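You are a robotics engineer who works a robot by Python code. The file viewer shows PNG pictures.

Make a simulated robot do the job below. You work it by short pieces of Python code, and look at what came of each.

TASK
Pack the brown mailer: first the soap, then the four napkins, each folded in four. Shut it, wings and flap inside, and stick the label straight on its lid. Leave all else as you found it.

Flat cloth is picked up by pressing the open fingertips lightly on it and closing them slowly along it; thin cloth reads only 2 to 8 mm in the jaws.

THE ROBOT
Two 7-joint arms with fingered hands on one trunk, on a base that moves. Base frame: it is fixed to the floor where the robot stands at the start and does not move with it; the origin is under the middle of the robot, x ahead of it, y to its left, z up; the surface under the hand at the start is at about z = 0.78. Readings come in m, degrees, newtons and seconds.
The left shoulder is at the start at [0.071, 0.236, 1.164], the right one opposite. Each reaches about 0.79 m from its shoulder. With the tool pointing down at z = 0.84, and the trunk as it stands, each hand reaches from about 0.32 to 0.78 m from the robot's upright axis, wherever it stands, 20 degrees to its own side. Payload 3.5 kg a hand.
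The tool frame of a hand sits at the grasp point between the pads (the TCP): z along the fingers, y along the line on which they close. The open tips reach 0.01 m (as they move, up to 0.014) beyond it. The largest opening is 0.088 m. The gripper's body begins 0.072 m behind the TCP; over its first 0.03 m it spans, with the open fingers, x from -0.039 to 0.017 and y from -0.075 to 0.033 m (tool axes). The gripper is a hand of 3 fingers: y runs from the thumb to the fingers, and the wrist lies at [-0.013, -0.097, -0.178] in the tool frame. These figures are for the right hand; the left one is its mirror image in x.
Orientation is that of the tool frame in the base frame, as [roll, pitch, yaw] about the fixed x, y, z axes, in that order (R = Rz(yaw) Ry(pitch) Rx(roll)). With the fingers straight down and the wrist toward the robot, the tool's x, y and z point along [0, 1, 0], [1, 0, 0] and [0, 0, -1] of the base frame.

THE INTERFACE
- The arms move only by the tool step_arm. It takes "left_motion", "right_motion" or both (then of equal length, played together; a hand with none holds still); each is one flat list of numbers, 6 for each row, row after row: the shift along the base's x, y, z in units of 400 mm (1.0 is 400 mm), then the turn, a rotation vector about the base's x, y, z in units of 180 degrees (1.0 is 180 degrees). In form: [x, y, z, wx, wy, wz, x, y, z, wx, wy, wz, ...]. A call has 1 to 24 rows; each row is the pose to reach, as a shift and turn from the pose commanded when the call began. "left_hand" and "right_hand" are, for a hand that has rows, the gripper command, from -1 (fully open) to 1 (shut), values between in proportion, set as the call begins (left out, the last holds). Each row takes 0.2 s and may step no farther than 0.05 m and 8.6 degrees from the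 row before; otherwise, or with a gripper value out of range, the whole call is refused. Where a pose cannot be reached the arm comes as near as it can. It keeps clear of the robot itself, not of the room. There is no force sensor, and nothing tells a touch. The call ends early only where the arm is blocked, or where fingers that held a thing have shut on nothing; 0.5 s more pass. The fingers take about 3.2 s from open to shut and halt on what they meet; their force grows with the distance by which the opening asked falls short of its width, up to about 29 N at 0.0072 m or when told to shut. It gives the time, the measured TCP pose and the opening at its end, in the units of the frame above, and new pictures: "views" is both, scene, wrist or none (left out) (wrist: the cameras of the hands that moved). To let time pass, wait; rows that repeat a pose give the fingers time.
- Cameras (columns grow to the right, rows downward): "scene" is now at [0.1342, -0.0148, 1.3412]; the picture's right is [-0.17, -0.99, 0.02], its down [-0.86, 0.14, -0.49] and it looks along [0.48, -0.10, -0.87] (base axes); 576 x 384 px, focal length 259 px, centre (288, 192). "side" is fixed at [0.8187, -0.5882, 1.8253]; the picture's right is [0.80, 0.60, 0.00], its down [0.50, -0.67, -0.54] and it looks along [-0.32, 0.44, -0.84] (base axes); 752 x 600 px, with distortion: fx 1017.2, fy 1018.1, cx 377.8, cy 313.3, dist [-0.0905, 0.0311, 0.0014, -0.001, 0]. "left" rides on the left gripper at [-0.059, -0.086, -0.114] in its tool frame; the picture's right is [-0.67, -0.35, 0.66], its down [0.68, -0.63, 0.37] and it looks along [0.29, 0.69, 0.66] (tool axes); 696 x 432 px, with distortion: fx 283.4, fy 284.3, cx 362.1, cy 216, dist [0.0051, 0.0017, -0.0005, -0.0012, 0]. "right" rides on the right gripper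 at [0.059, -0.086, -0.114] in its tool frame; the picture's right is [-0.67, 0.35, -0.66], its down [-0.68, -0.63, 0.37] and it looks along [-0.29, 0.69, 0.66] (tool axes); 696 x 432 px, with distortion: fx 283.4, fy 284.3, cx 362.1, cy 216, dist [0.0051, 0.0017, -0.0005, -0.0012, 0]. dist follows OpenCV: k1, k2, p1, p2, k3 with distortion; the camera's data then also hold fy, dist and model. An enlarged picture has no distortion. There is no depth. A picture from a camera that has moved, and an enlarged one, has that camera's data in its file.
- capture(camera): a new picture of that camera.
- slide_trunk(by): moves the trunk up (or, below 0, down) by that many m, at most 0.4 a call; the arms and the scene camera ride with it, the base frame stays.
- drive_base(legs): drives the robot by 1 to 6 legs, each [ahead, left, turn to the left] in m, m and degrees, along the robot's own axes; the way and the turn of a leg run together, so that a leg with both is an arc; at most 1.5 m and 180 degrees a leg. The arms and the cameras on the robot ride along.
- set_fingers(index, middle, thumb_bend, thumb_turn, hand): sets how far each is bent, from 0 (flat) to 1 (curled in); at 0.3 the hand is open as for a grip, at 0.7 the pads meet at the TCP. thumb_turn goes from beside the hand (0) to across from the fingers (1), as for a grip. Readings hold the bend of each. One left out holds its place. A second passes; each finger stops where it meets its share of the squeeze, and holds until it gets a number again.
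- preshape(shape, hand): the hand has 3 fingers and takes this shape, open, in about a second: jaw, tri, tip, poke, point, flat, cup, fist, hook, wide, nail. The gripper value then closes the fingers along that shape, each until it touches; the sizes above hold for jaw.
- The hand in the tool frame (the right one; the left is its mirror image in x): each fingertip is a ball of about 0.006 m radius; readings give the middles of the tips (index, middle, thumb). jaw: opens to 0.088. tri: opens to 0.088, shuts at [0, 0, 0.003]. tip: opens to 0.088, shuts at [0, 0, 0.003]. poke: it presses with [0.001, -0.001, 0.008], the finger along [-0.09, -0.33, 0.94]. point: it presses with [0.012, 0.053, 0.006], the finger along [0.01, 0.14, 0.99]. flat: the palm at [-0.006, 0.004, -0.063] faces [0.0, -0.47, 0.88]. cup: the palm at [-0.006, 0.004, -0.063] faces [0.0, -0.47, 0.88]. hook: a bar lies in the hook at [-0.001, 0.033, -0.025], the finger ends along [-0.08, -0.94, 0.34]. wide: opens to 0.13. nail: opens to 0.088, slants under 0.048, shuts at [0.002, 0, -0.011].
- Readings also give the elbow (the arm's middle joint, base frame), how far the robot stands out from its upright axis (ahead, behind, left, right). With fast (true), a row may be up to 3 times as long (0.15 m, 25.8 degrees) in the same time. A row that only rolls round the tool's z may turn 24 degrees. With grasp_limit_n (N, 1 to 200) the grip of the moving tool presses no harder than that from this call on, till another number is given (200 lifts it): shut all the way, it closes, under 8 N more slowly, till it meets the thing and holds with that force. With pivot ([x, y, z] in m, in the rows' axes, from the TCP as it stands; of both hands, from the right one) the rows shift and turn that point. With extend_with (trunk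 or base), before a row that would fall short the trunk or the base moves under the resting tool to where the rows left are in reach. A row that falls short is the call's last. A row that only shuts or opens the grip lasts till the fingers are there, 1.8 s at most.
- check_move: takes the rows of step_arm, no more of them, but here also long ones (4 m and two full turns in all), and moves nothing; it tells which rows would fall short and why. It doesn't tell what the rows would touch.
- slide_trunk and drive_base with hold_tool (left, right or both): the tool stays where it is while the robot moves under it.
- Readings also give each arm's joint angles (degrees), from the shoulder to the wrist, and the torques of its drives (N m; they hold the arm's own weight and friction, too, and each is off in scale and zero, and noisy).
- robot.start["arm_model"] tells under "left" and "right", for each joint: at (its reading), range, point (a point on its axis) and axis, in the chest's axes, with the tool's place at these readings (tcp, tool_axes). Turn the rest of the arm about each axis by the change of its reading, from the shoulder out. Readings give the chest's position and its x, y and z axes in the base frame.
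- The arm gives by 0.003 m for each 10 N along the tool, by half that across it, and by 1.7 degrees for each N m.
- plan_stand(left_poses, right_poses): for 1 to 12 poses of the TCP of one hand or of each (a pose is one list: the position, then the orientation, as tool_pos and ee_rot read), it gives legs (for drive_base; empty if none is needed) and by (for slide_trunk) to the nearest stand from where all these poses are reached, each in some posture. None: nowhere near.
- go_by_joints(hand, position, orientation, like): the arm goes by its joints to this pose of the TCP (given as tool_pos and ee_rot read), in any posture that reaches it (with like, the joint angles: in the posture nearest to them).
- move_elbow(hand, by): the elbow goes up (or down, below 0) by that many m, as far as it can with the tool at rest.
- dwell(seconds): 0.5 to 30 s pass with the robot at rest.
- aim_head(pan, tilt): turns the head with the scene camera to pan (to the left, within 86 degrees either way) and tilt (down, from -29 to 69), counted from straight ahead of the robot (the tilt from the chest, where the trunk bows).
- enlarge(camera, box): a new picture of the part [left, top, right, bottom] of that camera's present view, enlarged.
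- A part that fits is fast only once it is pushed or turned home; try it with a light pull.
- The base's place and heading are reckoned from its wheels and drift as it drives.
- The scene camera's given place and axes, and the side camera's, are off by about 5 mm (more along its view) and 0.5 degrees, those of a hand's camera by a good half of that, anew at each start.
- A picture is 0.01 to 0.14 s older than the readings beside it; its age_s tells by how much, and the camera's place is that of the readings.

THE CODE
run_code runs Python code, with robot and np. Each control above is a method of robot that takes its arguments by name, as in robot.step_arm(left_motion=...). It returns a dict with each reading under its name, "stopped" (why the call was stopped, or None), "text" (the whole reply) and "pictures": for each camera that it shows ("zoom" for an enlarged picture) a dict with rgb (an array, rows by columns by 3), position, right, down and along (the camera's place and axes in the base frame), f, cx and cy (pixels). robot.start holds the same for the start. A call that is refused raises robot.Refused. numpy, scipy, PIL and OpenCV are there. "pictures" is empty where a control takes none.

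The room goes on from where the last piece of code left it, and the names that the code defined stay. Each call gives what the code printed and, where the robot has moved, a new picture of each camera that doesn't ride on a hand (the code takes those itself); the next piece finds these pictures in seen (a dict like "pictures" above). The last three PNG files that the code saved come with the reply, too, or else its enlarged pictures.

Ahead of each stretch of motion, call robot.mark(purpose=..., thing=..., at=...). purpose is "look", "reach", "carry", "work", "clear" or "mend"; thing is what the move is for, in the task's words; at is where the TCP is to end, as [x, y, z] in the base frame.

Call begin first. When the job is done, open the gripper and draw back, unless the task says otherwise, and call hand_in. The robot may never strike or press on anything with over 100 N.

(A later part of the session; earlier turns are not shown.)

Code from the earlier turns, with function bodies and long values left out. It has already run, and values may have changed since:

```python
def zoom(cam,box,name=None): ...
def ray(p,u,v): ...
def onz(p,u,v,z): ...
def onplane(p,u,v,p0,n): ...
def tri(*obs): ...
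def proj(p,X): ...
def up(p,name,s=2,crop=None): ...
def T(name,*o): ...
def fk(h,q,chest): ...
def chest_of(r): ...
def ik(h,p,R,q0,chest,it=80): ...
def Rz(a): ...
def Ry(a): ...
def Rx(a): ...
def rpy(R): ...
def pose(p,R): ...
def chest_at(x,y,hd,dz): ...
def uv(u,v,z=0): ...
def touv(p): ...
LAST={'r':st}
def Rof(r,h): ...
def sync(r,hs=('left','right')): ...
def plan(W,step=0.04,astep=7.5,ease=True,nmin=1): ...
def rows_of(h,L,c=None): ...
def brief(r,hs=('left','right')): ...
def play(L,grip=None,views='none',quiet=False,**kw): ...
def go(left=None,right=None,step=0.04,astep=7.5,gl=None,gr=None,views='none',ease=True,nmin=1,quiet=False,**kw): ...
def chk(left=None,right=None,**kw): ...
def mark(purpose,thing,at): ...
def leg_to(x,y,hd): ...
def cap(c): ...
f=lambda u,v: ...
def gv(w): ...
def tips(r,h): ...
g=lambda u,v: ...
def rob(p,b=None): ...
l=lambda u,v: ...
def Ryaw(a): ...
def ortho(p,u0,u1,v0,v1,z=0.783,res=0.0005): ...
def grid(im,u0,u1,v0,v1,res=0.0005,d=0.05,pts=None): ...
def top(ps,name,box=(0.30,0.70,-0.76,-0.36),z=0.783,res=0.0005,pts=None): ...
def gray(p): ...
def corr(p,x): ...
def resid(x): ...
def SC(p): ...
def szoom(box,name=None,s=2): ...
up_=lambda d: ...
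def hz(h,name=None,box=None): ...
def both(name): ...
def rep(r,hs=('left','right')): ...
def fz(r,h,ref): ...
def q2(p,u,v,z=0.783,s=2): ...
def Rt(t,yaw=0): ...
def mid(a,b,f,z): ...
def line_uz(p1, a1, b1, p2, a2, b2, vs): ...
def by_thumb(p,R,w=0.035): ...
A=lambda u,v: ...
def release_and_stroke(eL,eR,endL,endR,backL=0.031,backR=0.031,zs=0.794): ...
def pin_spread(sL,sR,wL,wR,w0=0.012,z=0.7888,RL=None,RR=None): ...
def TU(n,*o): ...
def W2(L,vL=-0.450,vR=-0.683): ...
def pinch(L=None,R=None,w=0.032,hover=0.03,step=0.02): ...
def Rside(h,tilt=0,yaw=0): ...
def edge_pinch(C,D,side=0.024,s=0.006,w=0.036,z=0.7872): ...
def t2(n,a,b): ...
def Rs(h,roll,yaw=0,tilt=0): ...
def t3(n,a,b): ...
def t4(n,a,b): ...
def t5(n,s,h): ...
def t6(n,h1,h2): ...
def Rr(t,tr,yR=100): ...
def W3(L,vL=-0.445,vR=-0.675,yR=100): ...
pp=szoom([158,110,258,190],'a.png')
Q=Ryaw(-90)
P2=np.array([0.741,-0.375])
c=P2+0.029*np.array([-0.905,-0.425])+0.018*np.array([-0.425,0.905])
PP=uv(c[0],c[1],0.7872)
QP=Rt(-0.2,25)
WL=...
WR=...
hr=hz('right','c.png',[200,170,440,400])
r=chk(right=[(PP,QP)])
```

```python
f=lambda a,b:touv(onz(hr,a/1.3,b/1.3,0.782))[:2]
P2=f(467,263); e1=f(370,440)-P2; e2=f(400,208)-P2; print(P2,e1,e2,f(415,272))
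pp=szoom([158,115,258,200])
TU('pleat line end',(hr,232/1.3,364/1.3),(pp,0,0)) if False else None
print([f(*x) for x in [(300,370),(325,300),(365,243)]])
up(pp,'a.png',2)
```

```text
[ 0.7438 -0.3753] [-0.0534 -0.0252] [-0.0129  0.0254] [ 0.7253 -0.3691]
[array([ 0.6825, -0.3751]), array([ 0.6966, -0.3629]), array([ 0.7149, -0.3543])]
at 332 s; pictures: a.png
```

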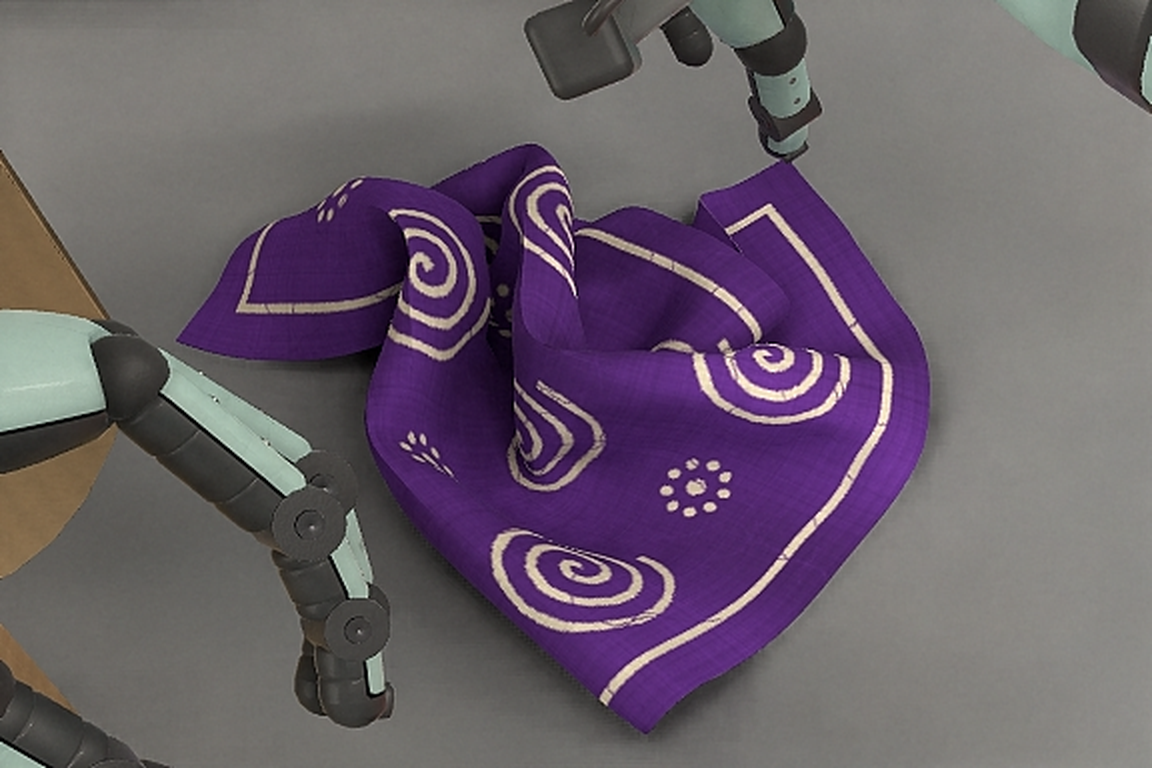

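```python
PP=uv(0.7103,-0.3723,0.7872)
r=go(right=[(PP+up_(0.03),QP),(PP+up_(0.01),QP),(PP,QP)],step=[0.025,0.02,0.007],quiet=True); rep(r,['right'])
for _ in range(2):
    r=go(right=[(PP,QP)],gr=1,quiet=True,grasp_limit_n=7)
    if r['right_width']<0.006: break
rep(r,['right'])
mark('work','purple napkin',PP+up_(0.06))
r=go(right=[(PP+up_(0.015),QP),(PP+uv(-0.01,-0.015,0.06),QP)],step=[0.008,0.02],gr=1,grasp_limit_n=18,quiet=True); rep(r,['right'])
hr=hz('right','c.png',[200,170,440,400]); pp=szoom([158,100,278,200],'a.png')
```

```text
right uv [ 0.7091 -0.3718  0.79  ] w 0.0322 tips [[0.7265, -0.3584, 0.7873], [0.7327, -0.3705, 0.7866], [0.6882, -0.3821, 0.7876]] tq [12.89, -0.06, 1.81, 2.86, 0.11, -0.02, -0.04]
right uv [ 0.7095 -0.3717  0.7908] w 0.0 tips [[0.7072, -0.3669, 0.7887], [0.7157, -0.3799, 0.7864], [0.6999, -0.3768, 0.7874]] tq [11.19, 0.24, 1.49, 2.56, 0.21, -0.17, -0.02]
right uv [ 0.6989 -0.3877  0.8482] w 0.0 tips [[0.6928, -0.3846, 0.8477], [0.7052, -0.3911, 0.8438], [0.6964, -0.3905, 0.8462]] tq [14.99, 1.23, 3.35, 4.32, -0.04, 0.29, 0.02]
at 337 s; pictures: scene, side, c.png, a.png
```

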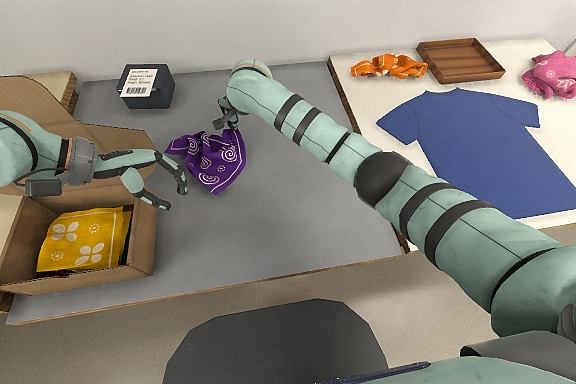

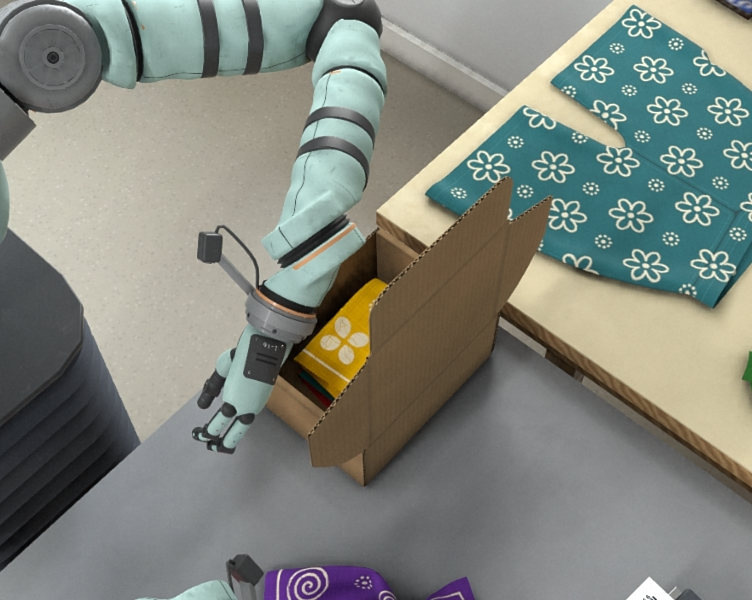

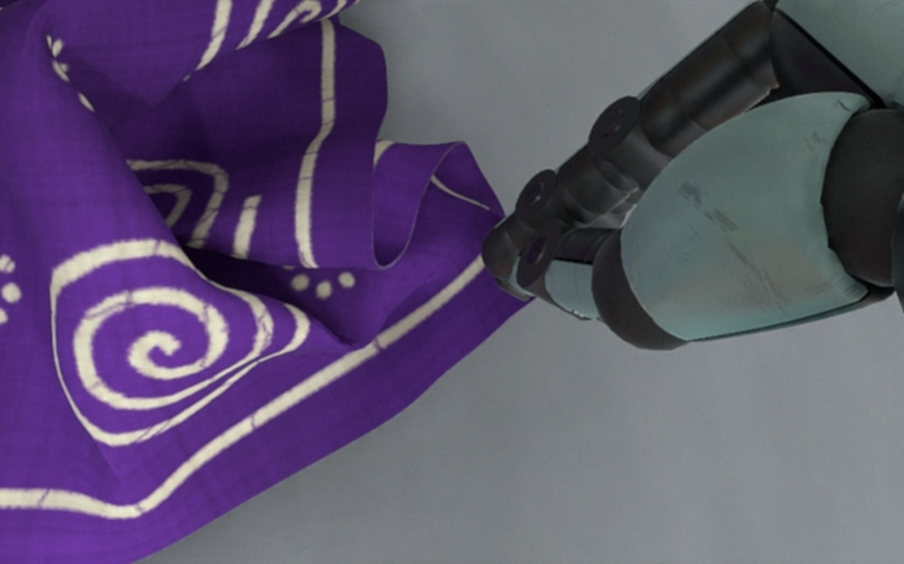

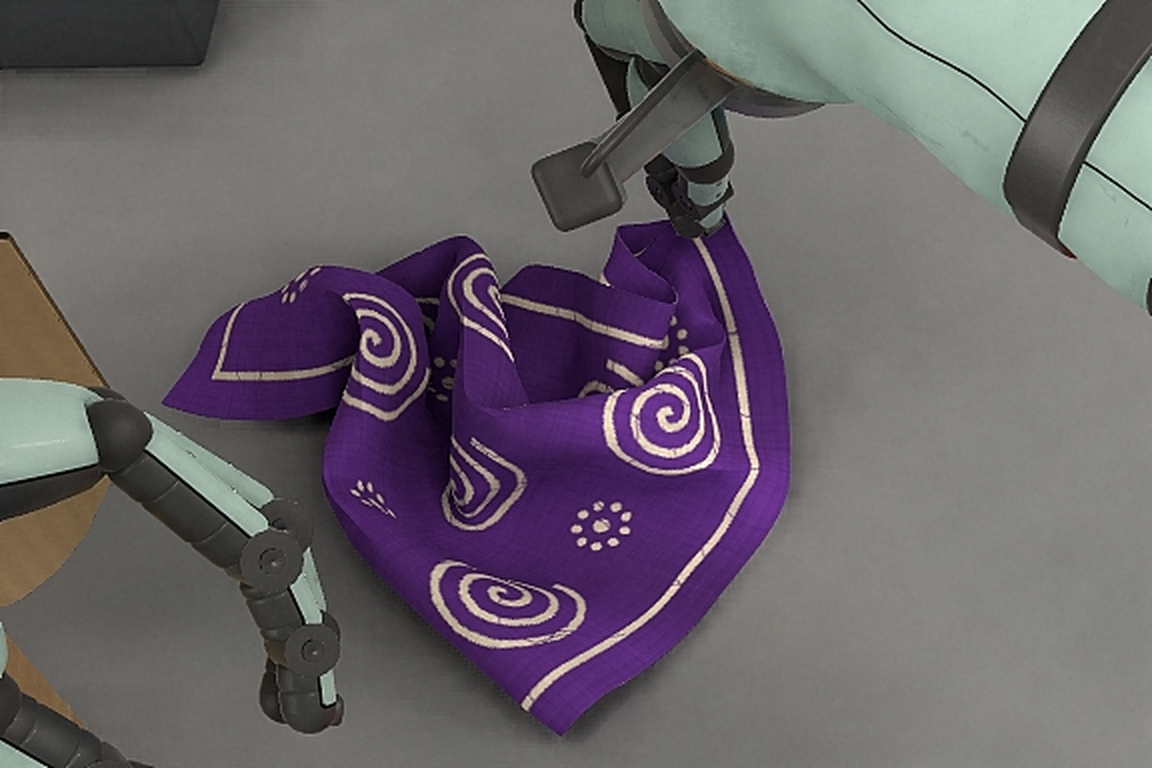

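```python
WR=[(uv(0.66,-0.44,0.96),Rt(-3,32)),(uv(0.58,-0.52,1.08),Rt(-7,48)),(uv(0.51,-0.58,1.17),Rt(-10,65))]
WL=[(uv(0.45,-0.31,0.96),Rs('left',42,-40)),(uv(0.47,-0.37,0.96),Rs('left',52,-32)),(uv(0.50,-0.44,0.96),Rs('left',62,-25))]
r=chk(left=WL,right=WR)
if 'fall short' not in r['text']:
    mark('work','purple napkin',WR[-1][0])
    r=go(left=WL,right=WR,step=0.03,gl=gv(0.045),quiet=True); rep(r)
    r=robot.dwell(seconds=1.0); LAST['r']=r
    py=szoom([220,40,460,240],'a.png')
    pl=cap('left'); up(pl,'b.png',1.6)
    pr=cap('right'); up(pr,'c.png',1.2)
```

```text
12 rows; ['every row is in reach']
left uv [ 0.4988 -0.4407  0.9601] w 0.0447 tips [[0.5219, -0.4567, 0.9625], [0.526, -0.4513, 0.9511], [0.4706, -0.4308, 0.9596]] tq [10.31, 3.6, 5.99, 2.94, 0.14, 0.56, -0.09]
right uv [ 0.5086 -0.5808  1.171 ] w 0.0 tips [[0.5019, -0.5823, 1.1698], [0.5155, -0.58, 1.1677], [0.5086, -0.5842, 1.1684]] tq [11.56, 4.71, 4.09, 0.23, 0.06, 0.41, 0.04]
at 344 s; pictures: scene, side, a.png, b.png, c.png
```

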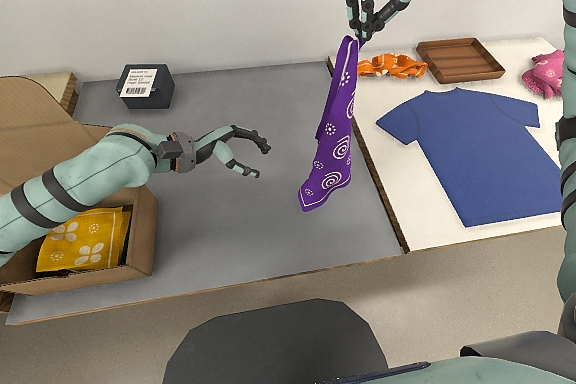

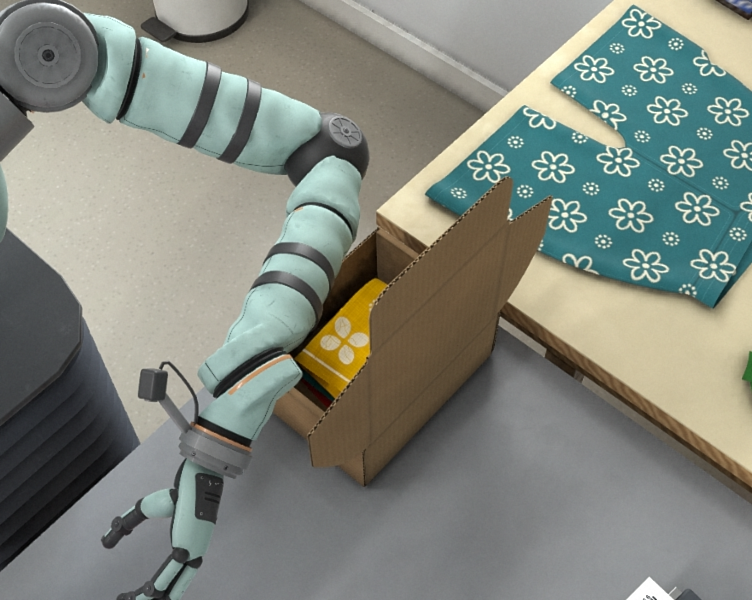

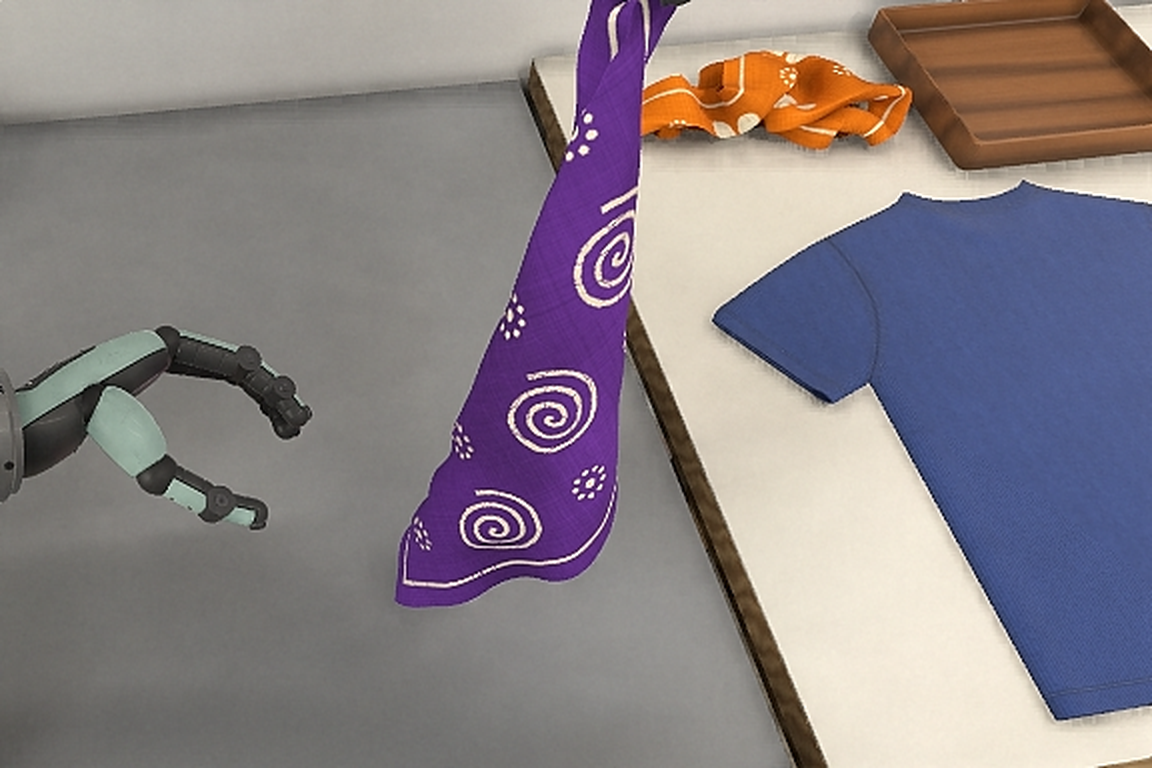

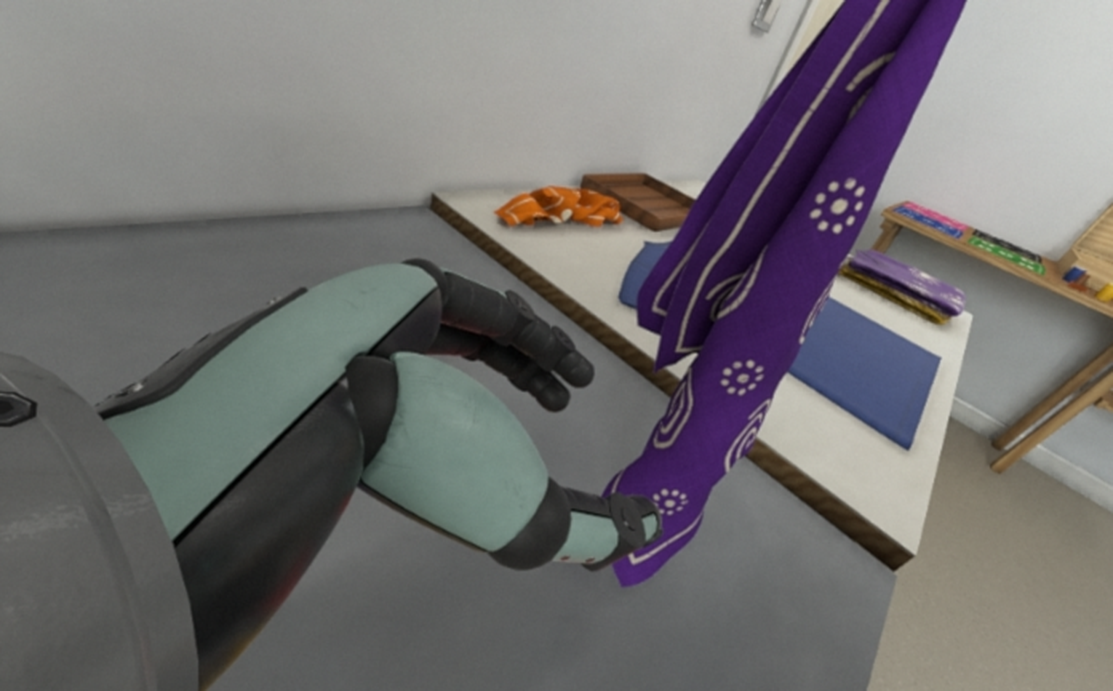

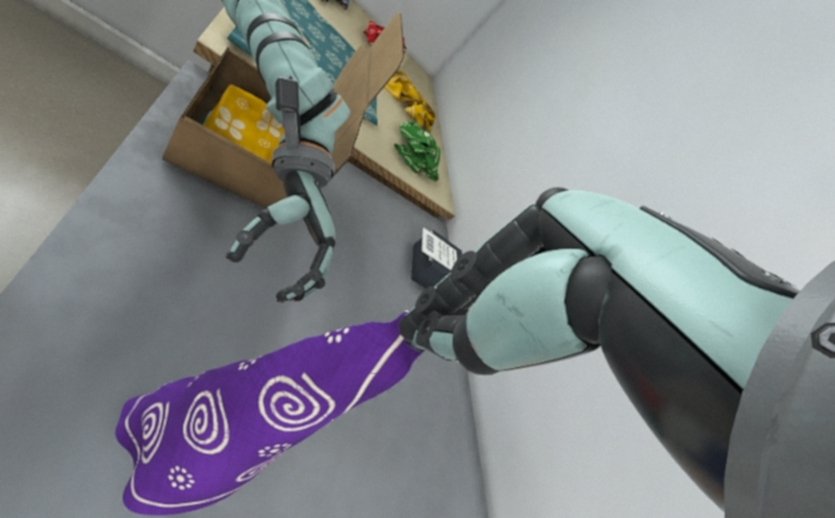

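```python
r=robot.dwell(seconds=2.0); LAST['r']=r
a=zoom('left',[360,110,580,290]); up(a,'b.png',1.5)
py=szoom([280,80,380,180],'a.png')
py2=szoom([300,0,400,100],'c.png')
```

```text
at 349 s; pictures: scene, side, b.png, a.png, c.png
```

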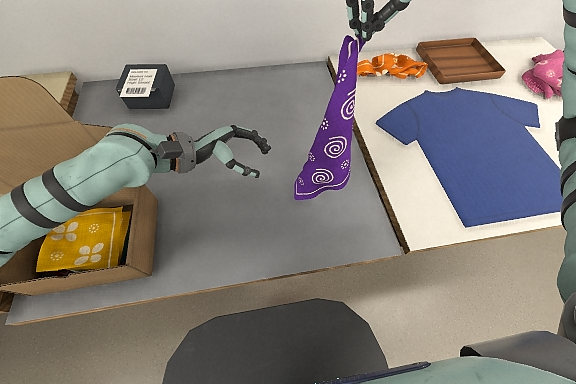

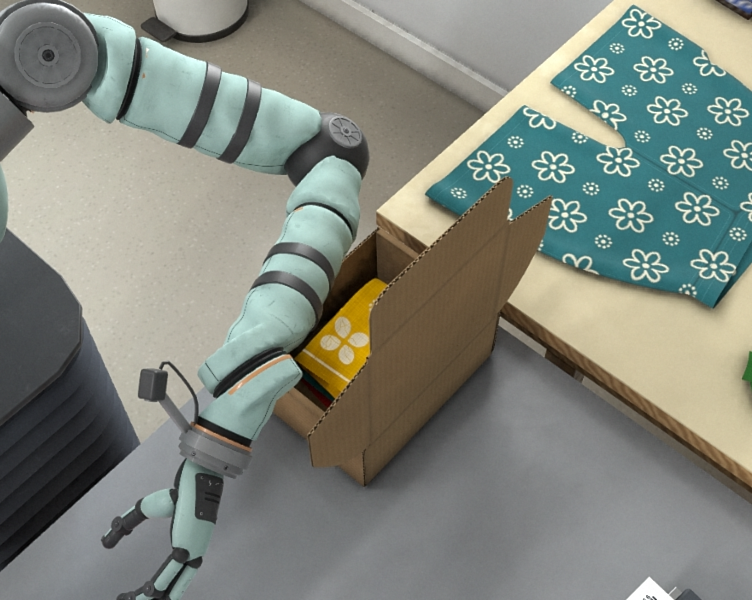

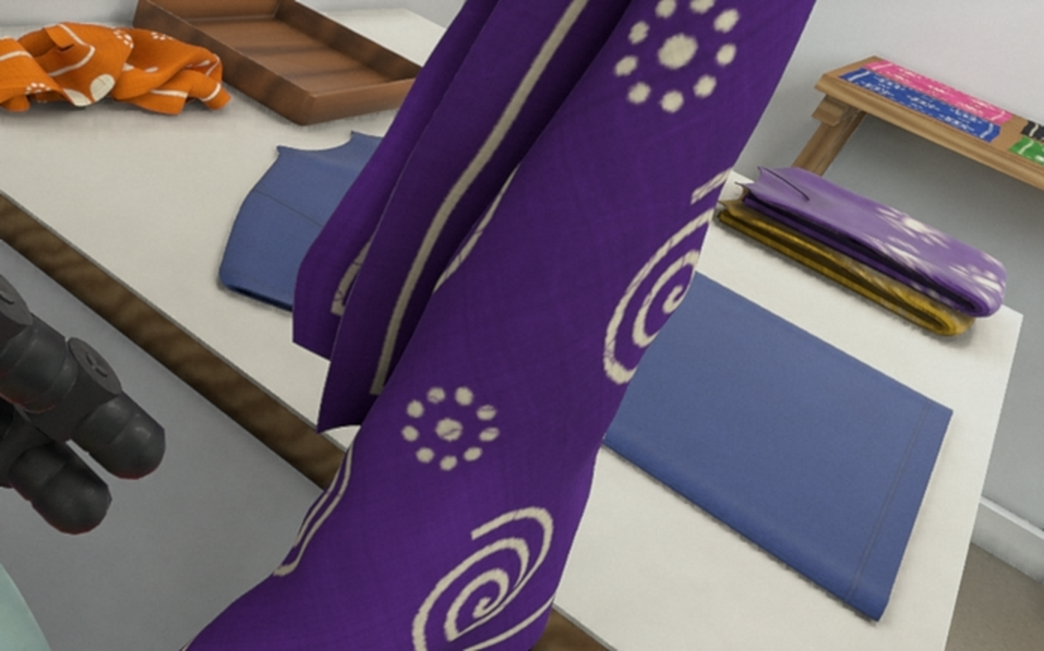

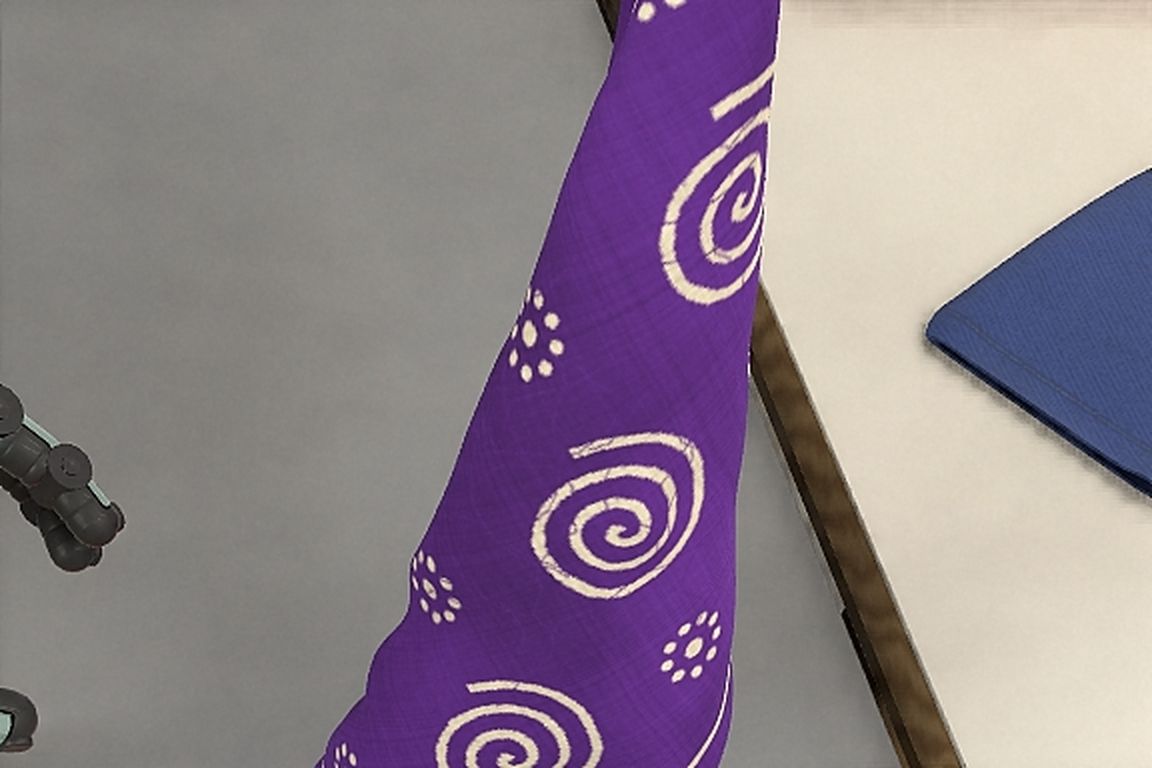

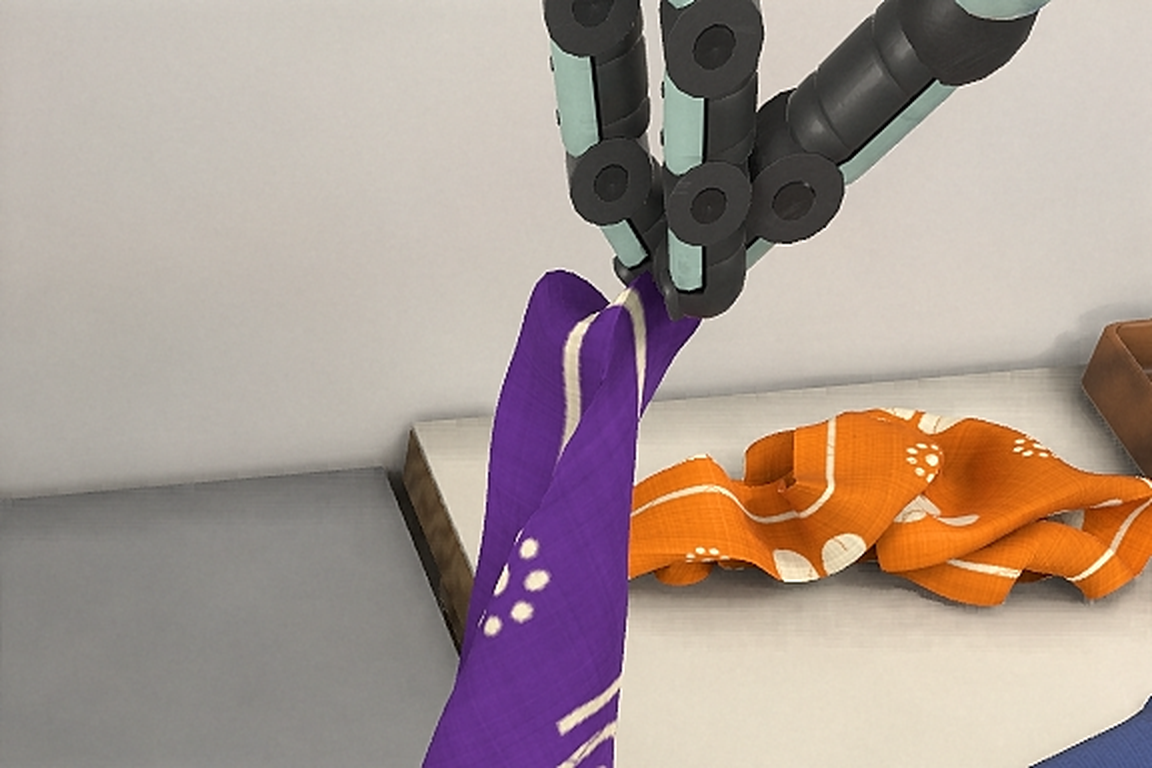

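```python
WR=[(uv(0.495,-0.59,1.168),Rt(-10,105)),(uv(0.49,-0.595,1.142),Rt(-10,118))]
WL=[(uv(0.51,-0.47,0.95),Rs('left',64,-30)),(uv(0.515,-0.485,0.935),Rs('left',66,-35))]
r=chk(left=WL,right=WR)
if 'fall short' not in r['text']:
    mark('reach','purple napkin',WL[-1][0])
    r=go(left=WL,right=WR,step=0.012,astep=5,quiet=True); rep(r)
    r=robot.dwell(seconds=1.0); LAST['r']=r
    a=zoom('left',[360,150,580,330]); up(a,'b.png',1.5)
    py=szoom([280,110,380,220],'a.png')
```

```text
9 rows; ['right hand would fall short: row 7, 8, 9 (row 7: joint 5 at its end (1 is at the shoulder); short by 0.004 m and 6.0 degrees; another posture of the arm reaches the last pose; with extend_with the robot looks for a place from which the rows are in reach)']
at 349 s; pictures: scene, side
```

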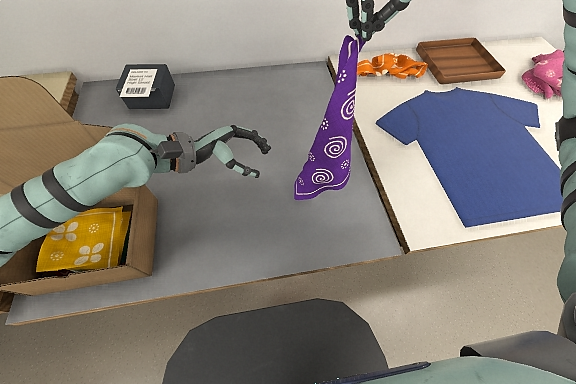

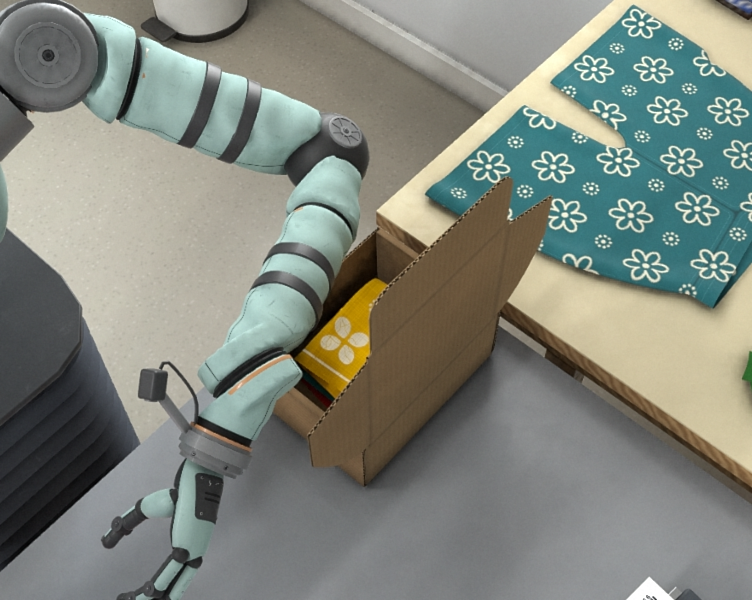

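```python
brief(LAST['r'])
for t,tr,y in [(0,-10,103),(-15,-10,115),(15,-10,115),(0,10,115),(0,-30,115),(-25,0,120),(15,10,120),(25,-10,120)]:
    print(t,tr,y,end=' '); chk(right=[(uv(0.49,-0.595,1.145),Rr(t,tr,y))])
```

```text
left [0.4586, -0.4825, 0.9602] [179.8, 61.6, 59.7] w 0.0447 q [47.6, 47.5, -48.7, 114.6, 87.8, -36.9, 63.4] elb [0.332, -0.034, 1.008]
right [0.456, -0.6229, 1.171] [169.8, -0.3, 150.0] w 0.0 q [64.1, 57.2, -7.3, 114.8, 133.7, -110.4, 36.9] elb [0.285, -0.89, 1.116]
0 -10 103 7 rows; every row is in reach
-15 -10 115 9 rows; every row is in reach
15 -10 115 9 rows; right hand would fall short: row 6, 7, 8, 9 (row 6: joint 5 at its end (1 is at the shoulder); short by 0.002 m and 3.0 degrees; another posture of the arm reaches the last pose; with extend_with the robot looks for a place from which the rows are in reach)
0 10 115 9 rows; right hand would fall short: row 9 (row 9: joint 5 at its end (1 is at the shoulder); short by 0.003 m and 5.0 degrees; another posture of the arm reaches the last pose; with extend_with the robot looks for a place from which the rows are in reach)
0 -30 115 9 rows; right hand would fall short: row 7, 8, 9 (row 7: joint 5 at its end (1 is at the shoulder); short by 0.003 m and 4.0 degrees; another posture of the arm reaches the last pose; with extend_with the robot looks for a place from which the rows are in reach)
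-25 0 120 10 rows; every row is in reach
15 10 120 10 rows; right hand would fall short: row 7, 8, 9, 10 (row 7: joint 5 at its end (1 is at the shoulder); short by 0.005 m and 9.0 degrees; another posture of the arm reaches the last pose; with extend_with the robot looks for a place from which the rows are in reach)
25 -10 120 10 rows; right hand would fall short: row 6, 7, 8, 9, 10 (row 6: joint 5 at its end (1 is at the shoulder); short by 0.003 m and 6.0 degrees; another posture of the arm reaches the last pose; with extend_with the robot looks for a place from which the rows are in reach)
at 349 s; pictures: scene, side
```

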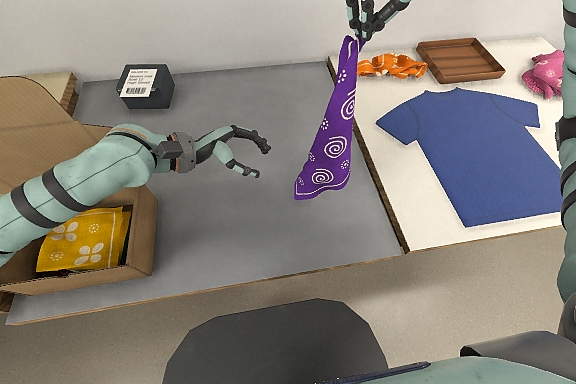

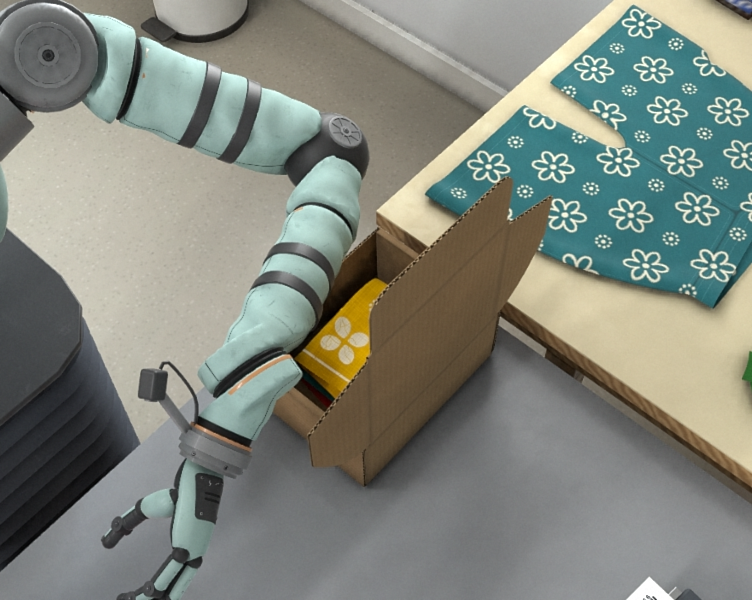

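```python
WR=[(uv(0.495,-0.59,1.168),Rr(-16,-5,107)),(uv(0.49,-0.595,1.142),Rr(-22,0,120))]
r=chk(left=WL,right=WR)
if 'fall short' not in r['text']:
    mark('reach','purple napkin',WL[-1][0])
    r=go(left=WL,right=WR,step=0.012,astep=5,quiet=True); rep(r)
    r=robot.dwell(seconds=1.0); LAST['r']=r
    a=zoom('left',[360,150,580,330]); up(a,'b.png',1.5)
    py=szoom([280,110,380,220],'a.png')
```

```text
10 rows; ['every row is in reach']
left uv [ 0.5136 -0.486   0.9353] w 0.0447 tips [[0.5337, -0.5056, 0.9379], [0.5381, -0.5016, 0.926], [0.4875, -0.4714, 0.9351]] tq [12.03, 2.0, 5.45, 2.83, 0.2, 0.54, -0.05]
right uv [ 0.4885 -0.5959  1.1428] w 0.0 tips [[0.4864, -0.6023, 1.1414], [0.4934, -0.5903, 1.1406], [0.492, -0.5976, 1.1424]] tq [12.07, 4.25, 3.93, 0.05, 0.19, 0.29, 0.04]
at 354 s; pictures: scene, side, b.png, a.png
```

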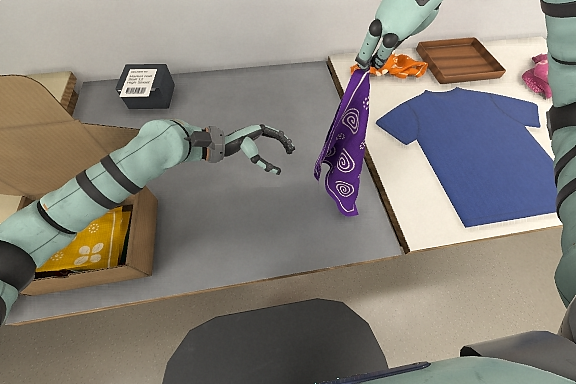

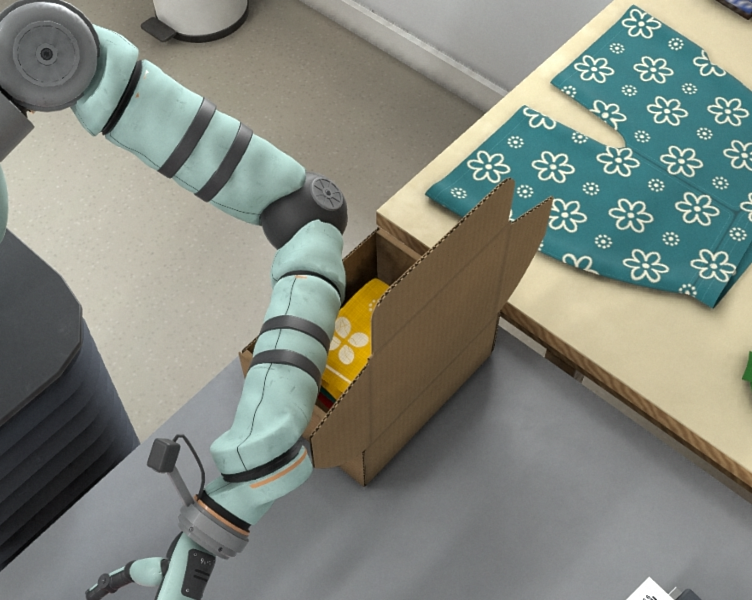

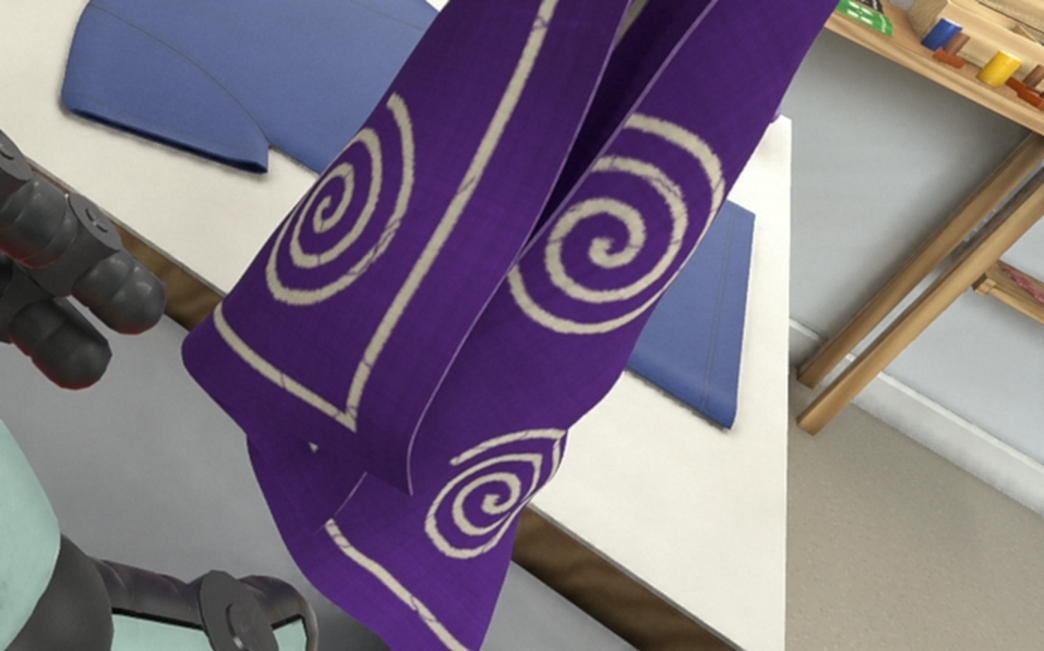

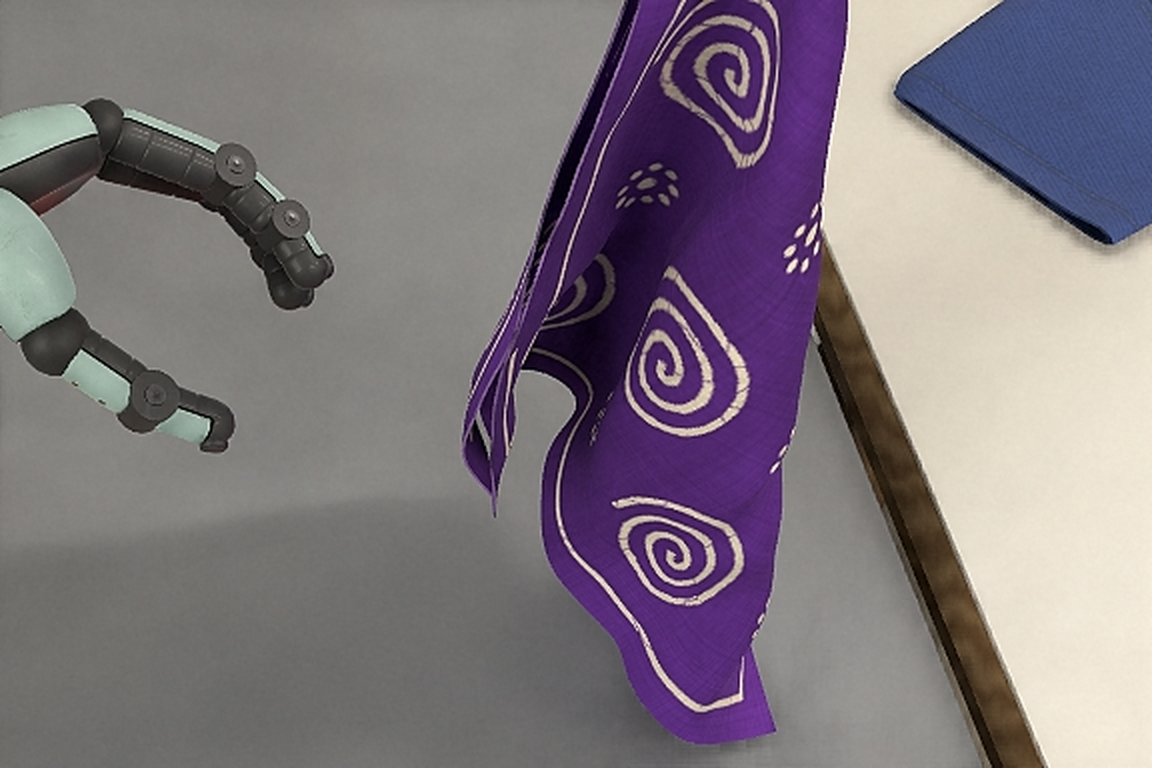

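```python
WR=[(uv(0.49,-0.595,1.147),Rr(-10,-6,88))]
WL=[(uv(0.465,-0.485,0.935),Rs('left',66,8))]
r=chk(left=WL,right=WR)
if 'fall short' not in r['text']:
    mark('reach','purple napkin',WL[-1][0])
    r=go(left=WL,right=WR,astep=5,quiet=True); rep(r)
    r=robot.dwell(seconds=1.0); LAST['r']=r
    a=zoom('left',[360,150,580,330]); up(a,'b.png',1.5)
    py=szoom([280,110,380,220],'a.png')
```

```text
7 rows; ['every row is in reach']
left uv [ 0.4634 -0.486   0.9356] w 0.0447 tips [[0.4915, -0.4865, 0.9383], [0.492, -0.4805, 0.9264], [0.4345, -0.4932, 0.9354]] tq [5.75, -1.32, 2.34, 4.85, -0.03, 0.5, -0.06]
right uv [ 0.4883 -0.5954  1.1481] w 0.0 tips [[0.483, -0.5995, 1.1462], [0.4951, -0.5906, 1.1453], [0.4903, -0.5983, 1.1464]] tq [11.23, 4.99, 3.99, 0.47, 0.12, 0.43, 0.06]
at 358 s; pictures: scene, side, b.png, a.png
```

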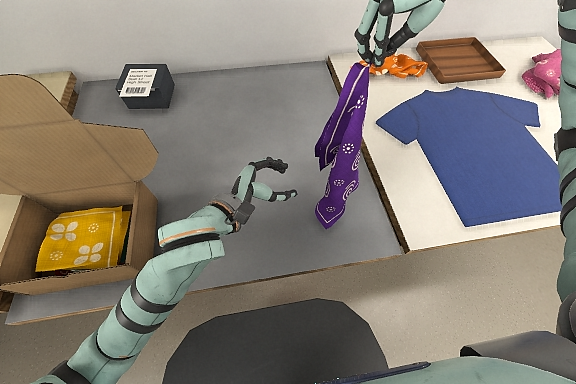

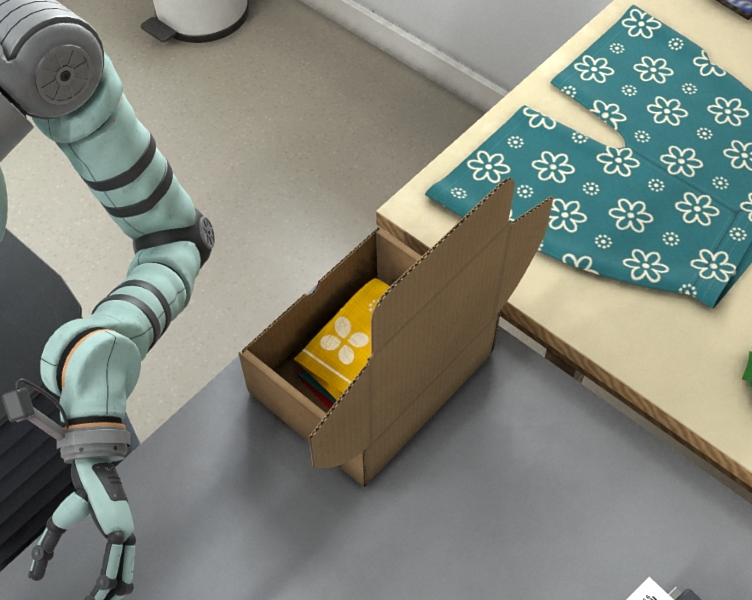

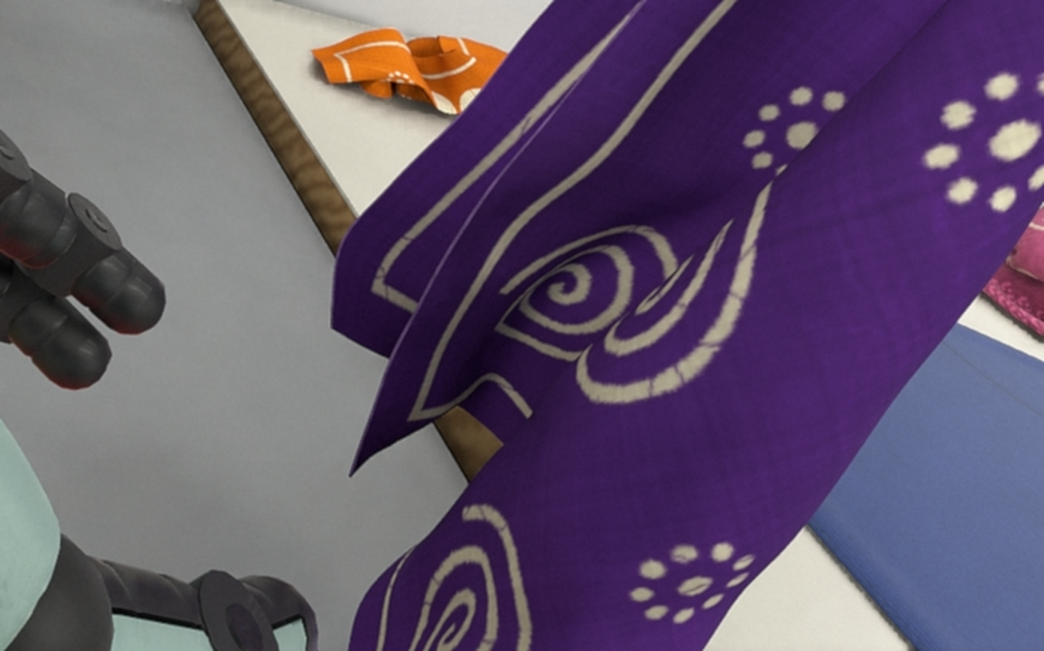

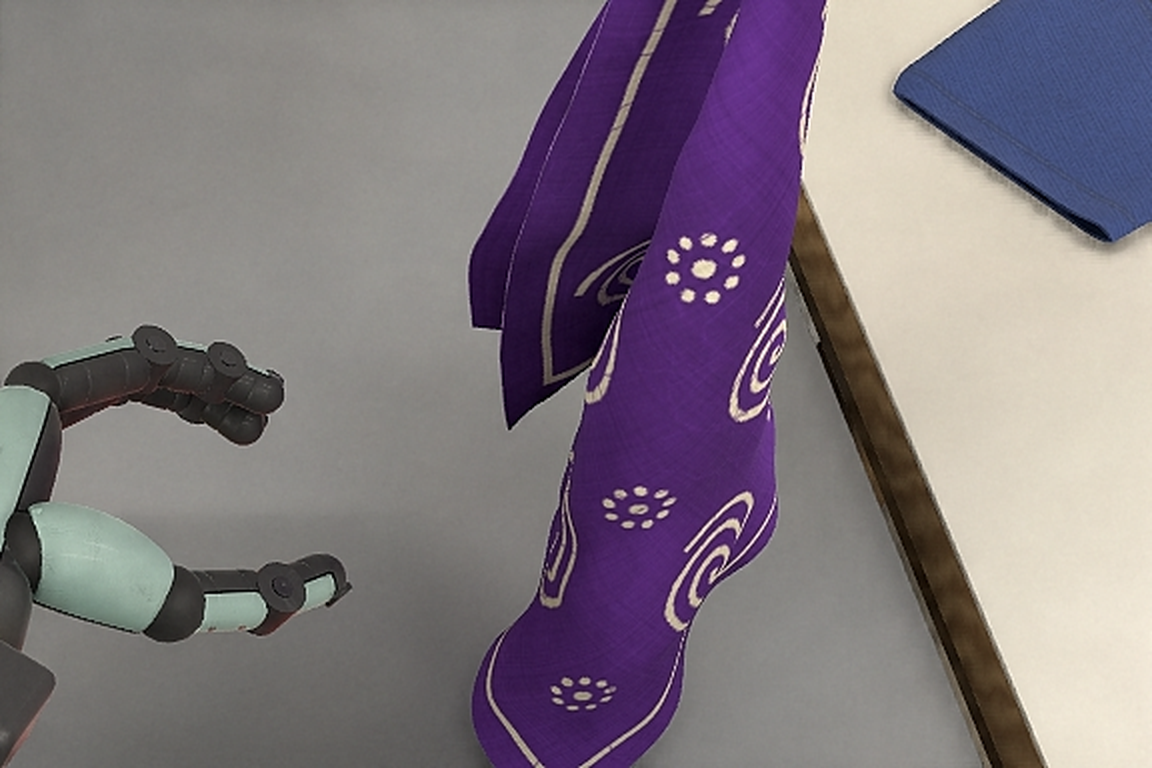

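```python
brief(LAST['r'])
print('elbow',touv(LAST['r']['left_elbow']))
t5('P1',(510,430),(350,476)); t5('P1 line',(548,382),(410,419)); t5('P3',(472,326),(331,326)); t5('spiral end',(577,295),(505,292)); t5('line bend',(560,258),(520,218)); t5('dots',(705,269),(1015,140))
a_=zoom('left',[360,150,580,330]); up(a_,'b.png',1.5)
```

```text
left [0.4194, -0.5245, 0.9356] [-179.8, 65.8, 93.3] w 0.0447 q [15.9, 14.5, -41.1, 129.5, 20.5, -64.3, 106.6] elb [0.182, -0.145, 0.861]
right [0.4345, -0.6357, 1.1481] [173.4, 9.9, 173.1] w 0.0 q [60.5, 57.3, -5.6, 115.5, 144.4, -115.3, 14.1] elb [0.277, -0.895, 1.102]
elbow [ 0.1939 -0.1286  0.861 ]
P1 [ 0.507  -0.5688  0.8804] [0.0005, 0.0005]
P1 line [ 0.5121 -0.5797  0.896 ] [0.0006, 0.0006]
P3 [ 0.5281 -0.5581  0.9078] [0.0002, 0.0002]
spiral end [ 0.5135 -0.5822  0.9358] [0.0006, 0.0006]
line bend [ 0.5135 -0.5738  0.9542] [0.0001, 0.0001]
dots [ 0.4581 -0.5851  1.0135] [0.0004, 0.0004]
at 358 s; pictures: b.png
```

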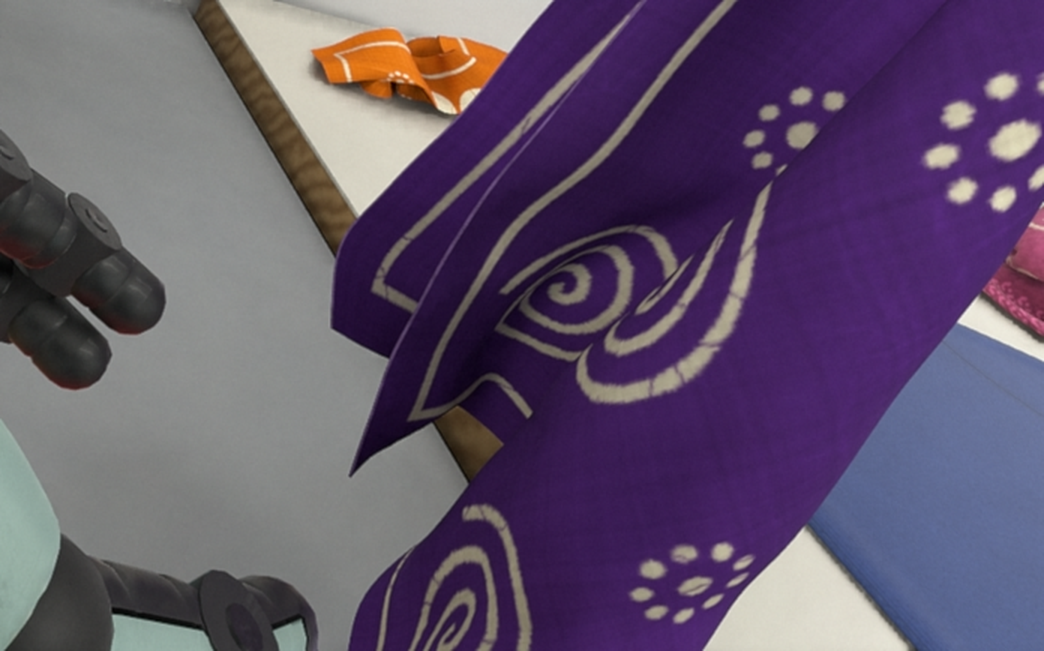

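```python
RL=Rs('left',68,14); G=uv(0.507,-0.581,0.900)
W=[(uv(0.491,-0.535,0.897),RL),(uv(0.499,-0.560,0.895),RL),(G,RL)]
r=chk(left=W)
if 'fall short' not in r['text']:
    mark('reach','purple napkin',G)
    r=go(left=W,step=[0.02,0.012,0.01],gl=gv(0.026),quiet=True); rep(r,['left']); print(touv(r['left_elbow']))
    a2=hz('left','b.png',[300,170,540,400]); py=szoom([290,130,370,210],'a.png')
```

```text
5 rows; every row is in reach
left uv [ 0.5055 -0.5817  0.9007] w 0.0229 tips [[0.5244, -0.583, 0.9038], [0.5242, -0.5774, 0.8911], [0.4866, -0.5894, 0.9004]] tq [6.63, -4.74, 1.77, 5.53, -0.1, 0.41, -0.07]
[ 0.2222 -0.2104  0.866 ]
at 361 s; pictures: scene, side, b.png, a.png
```

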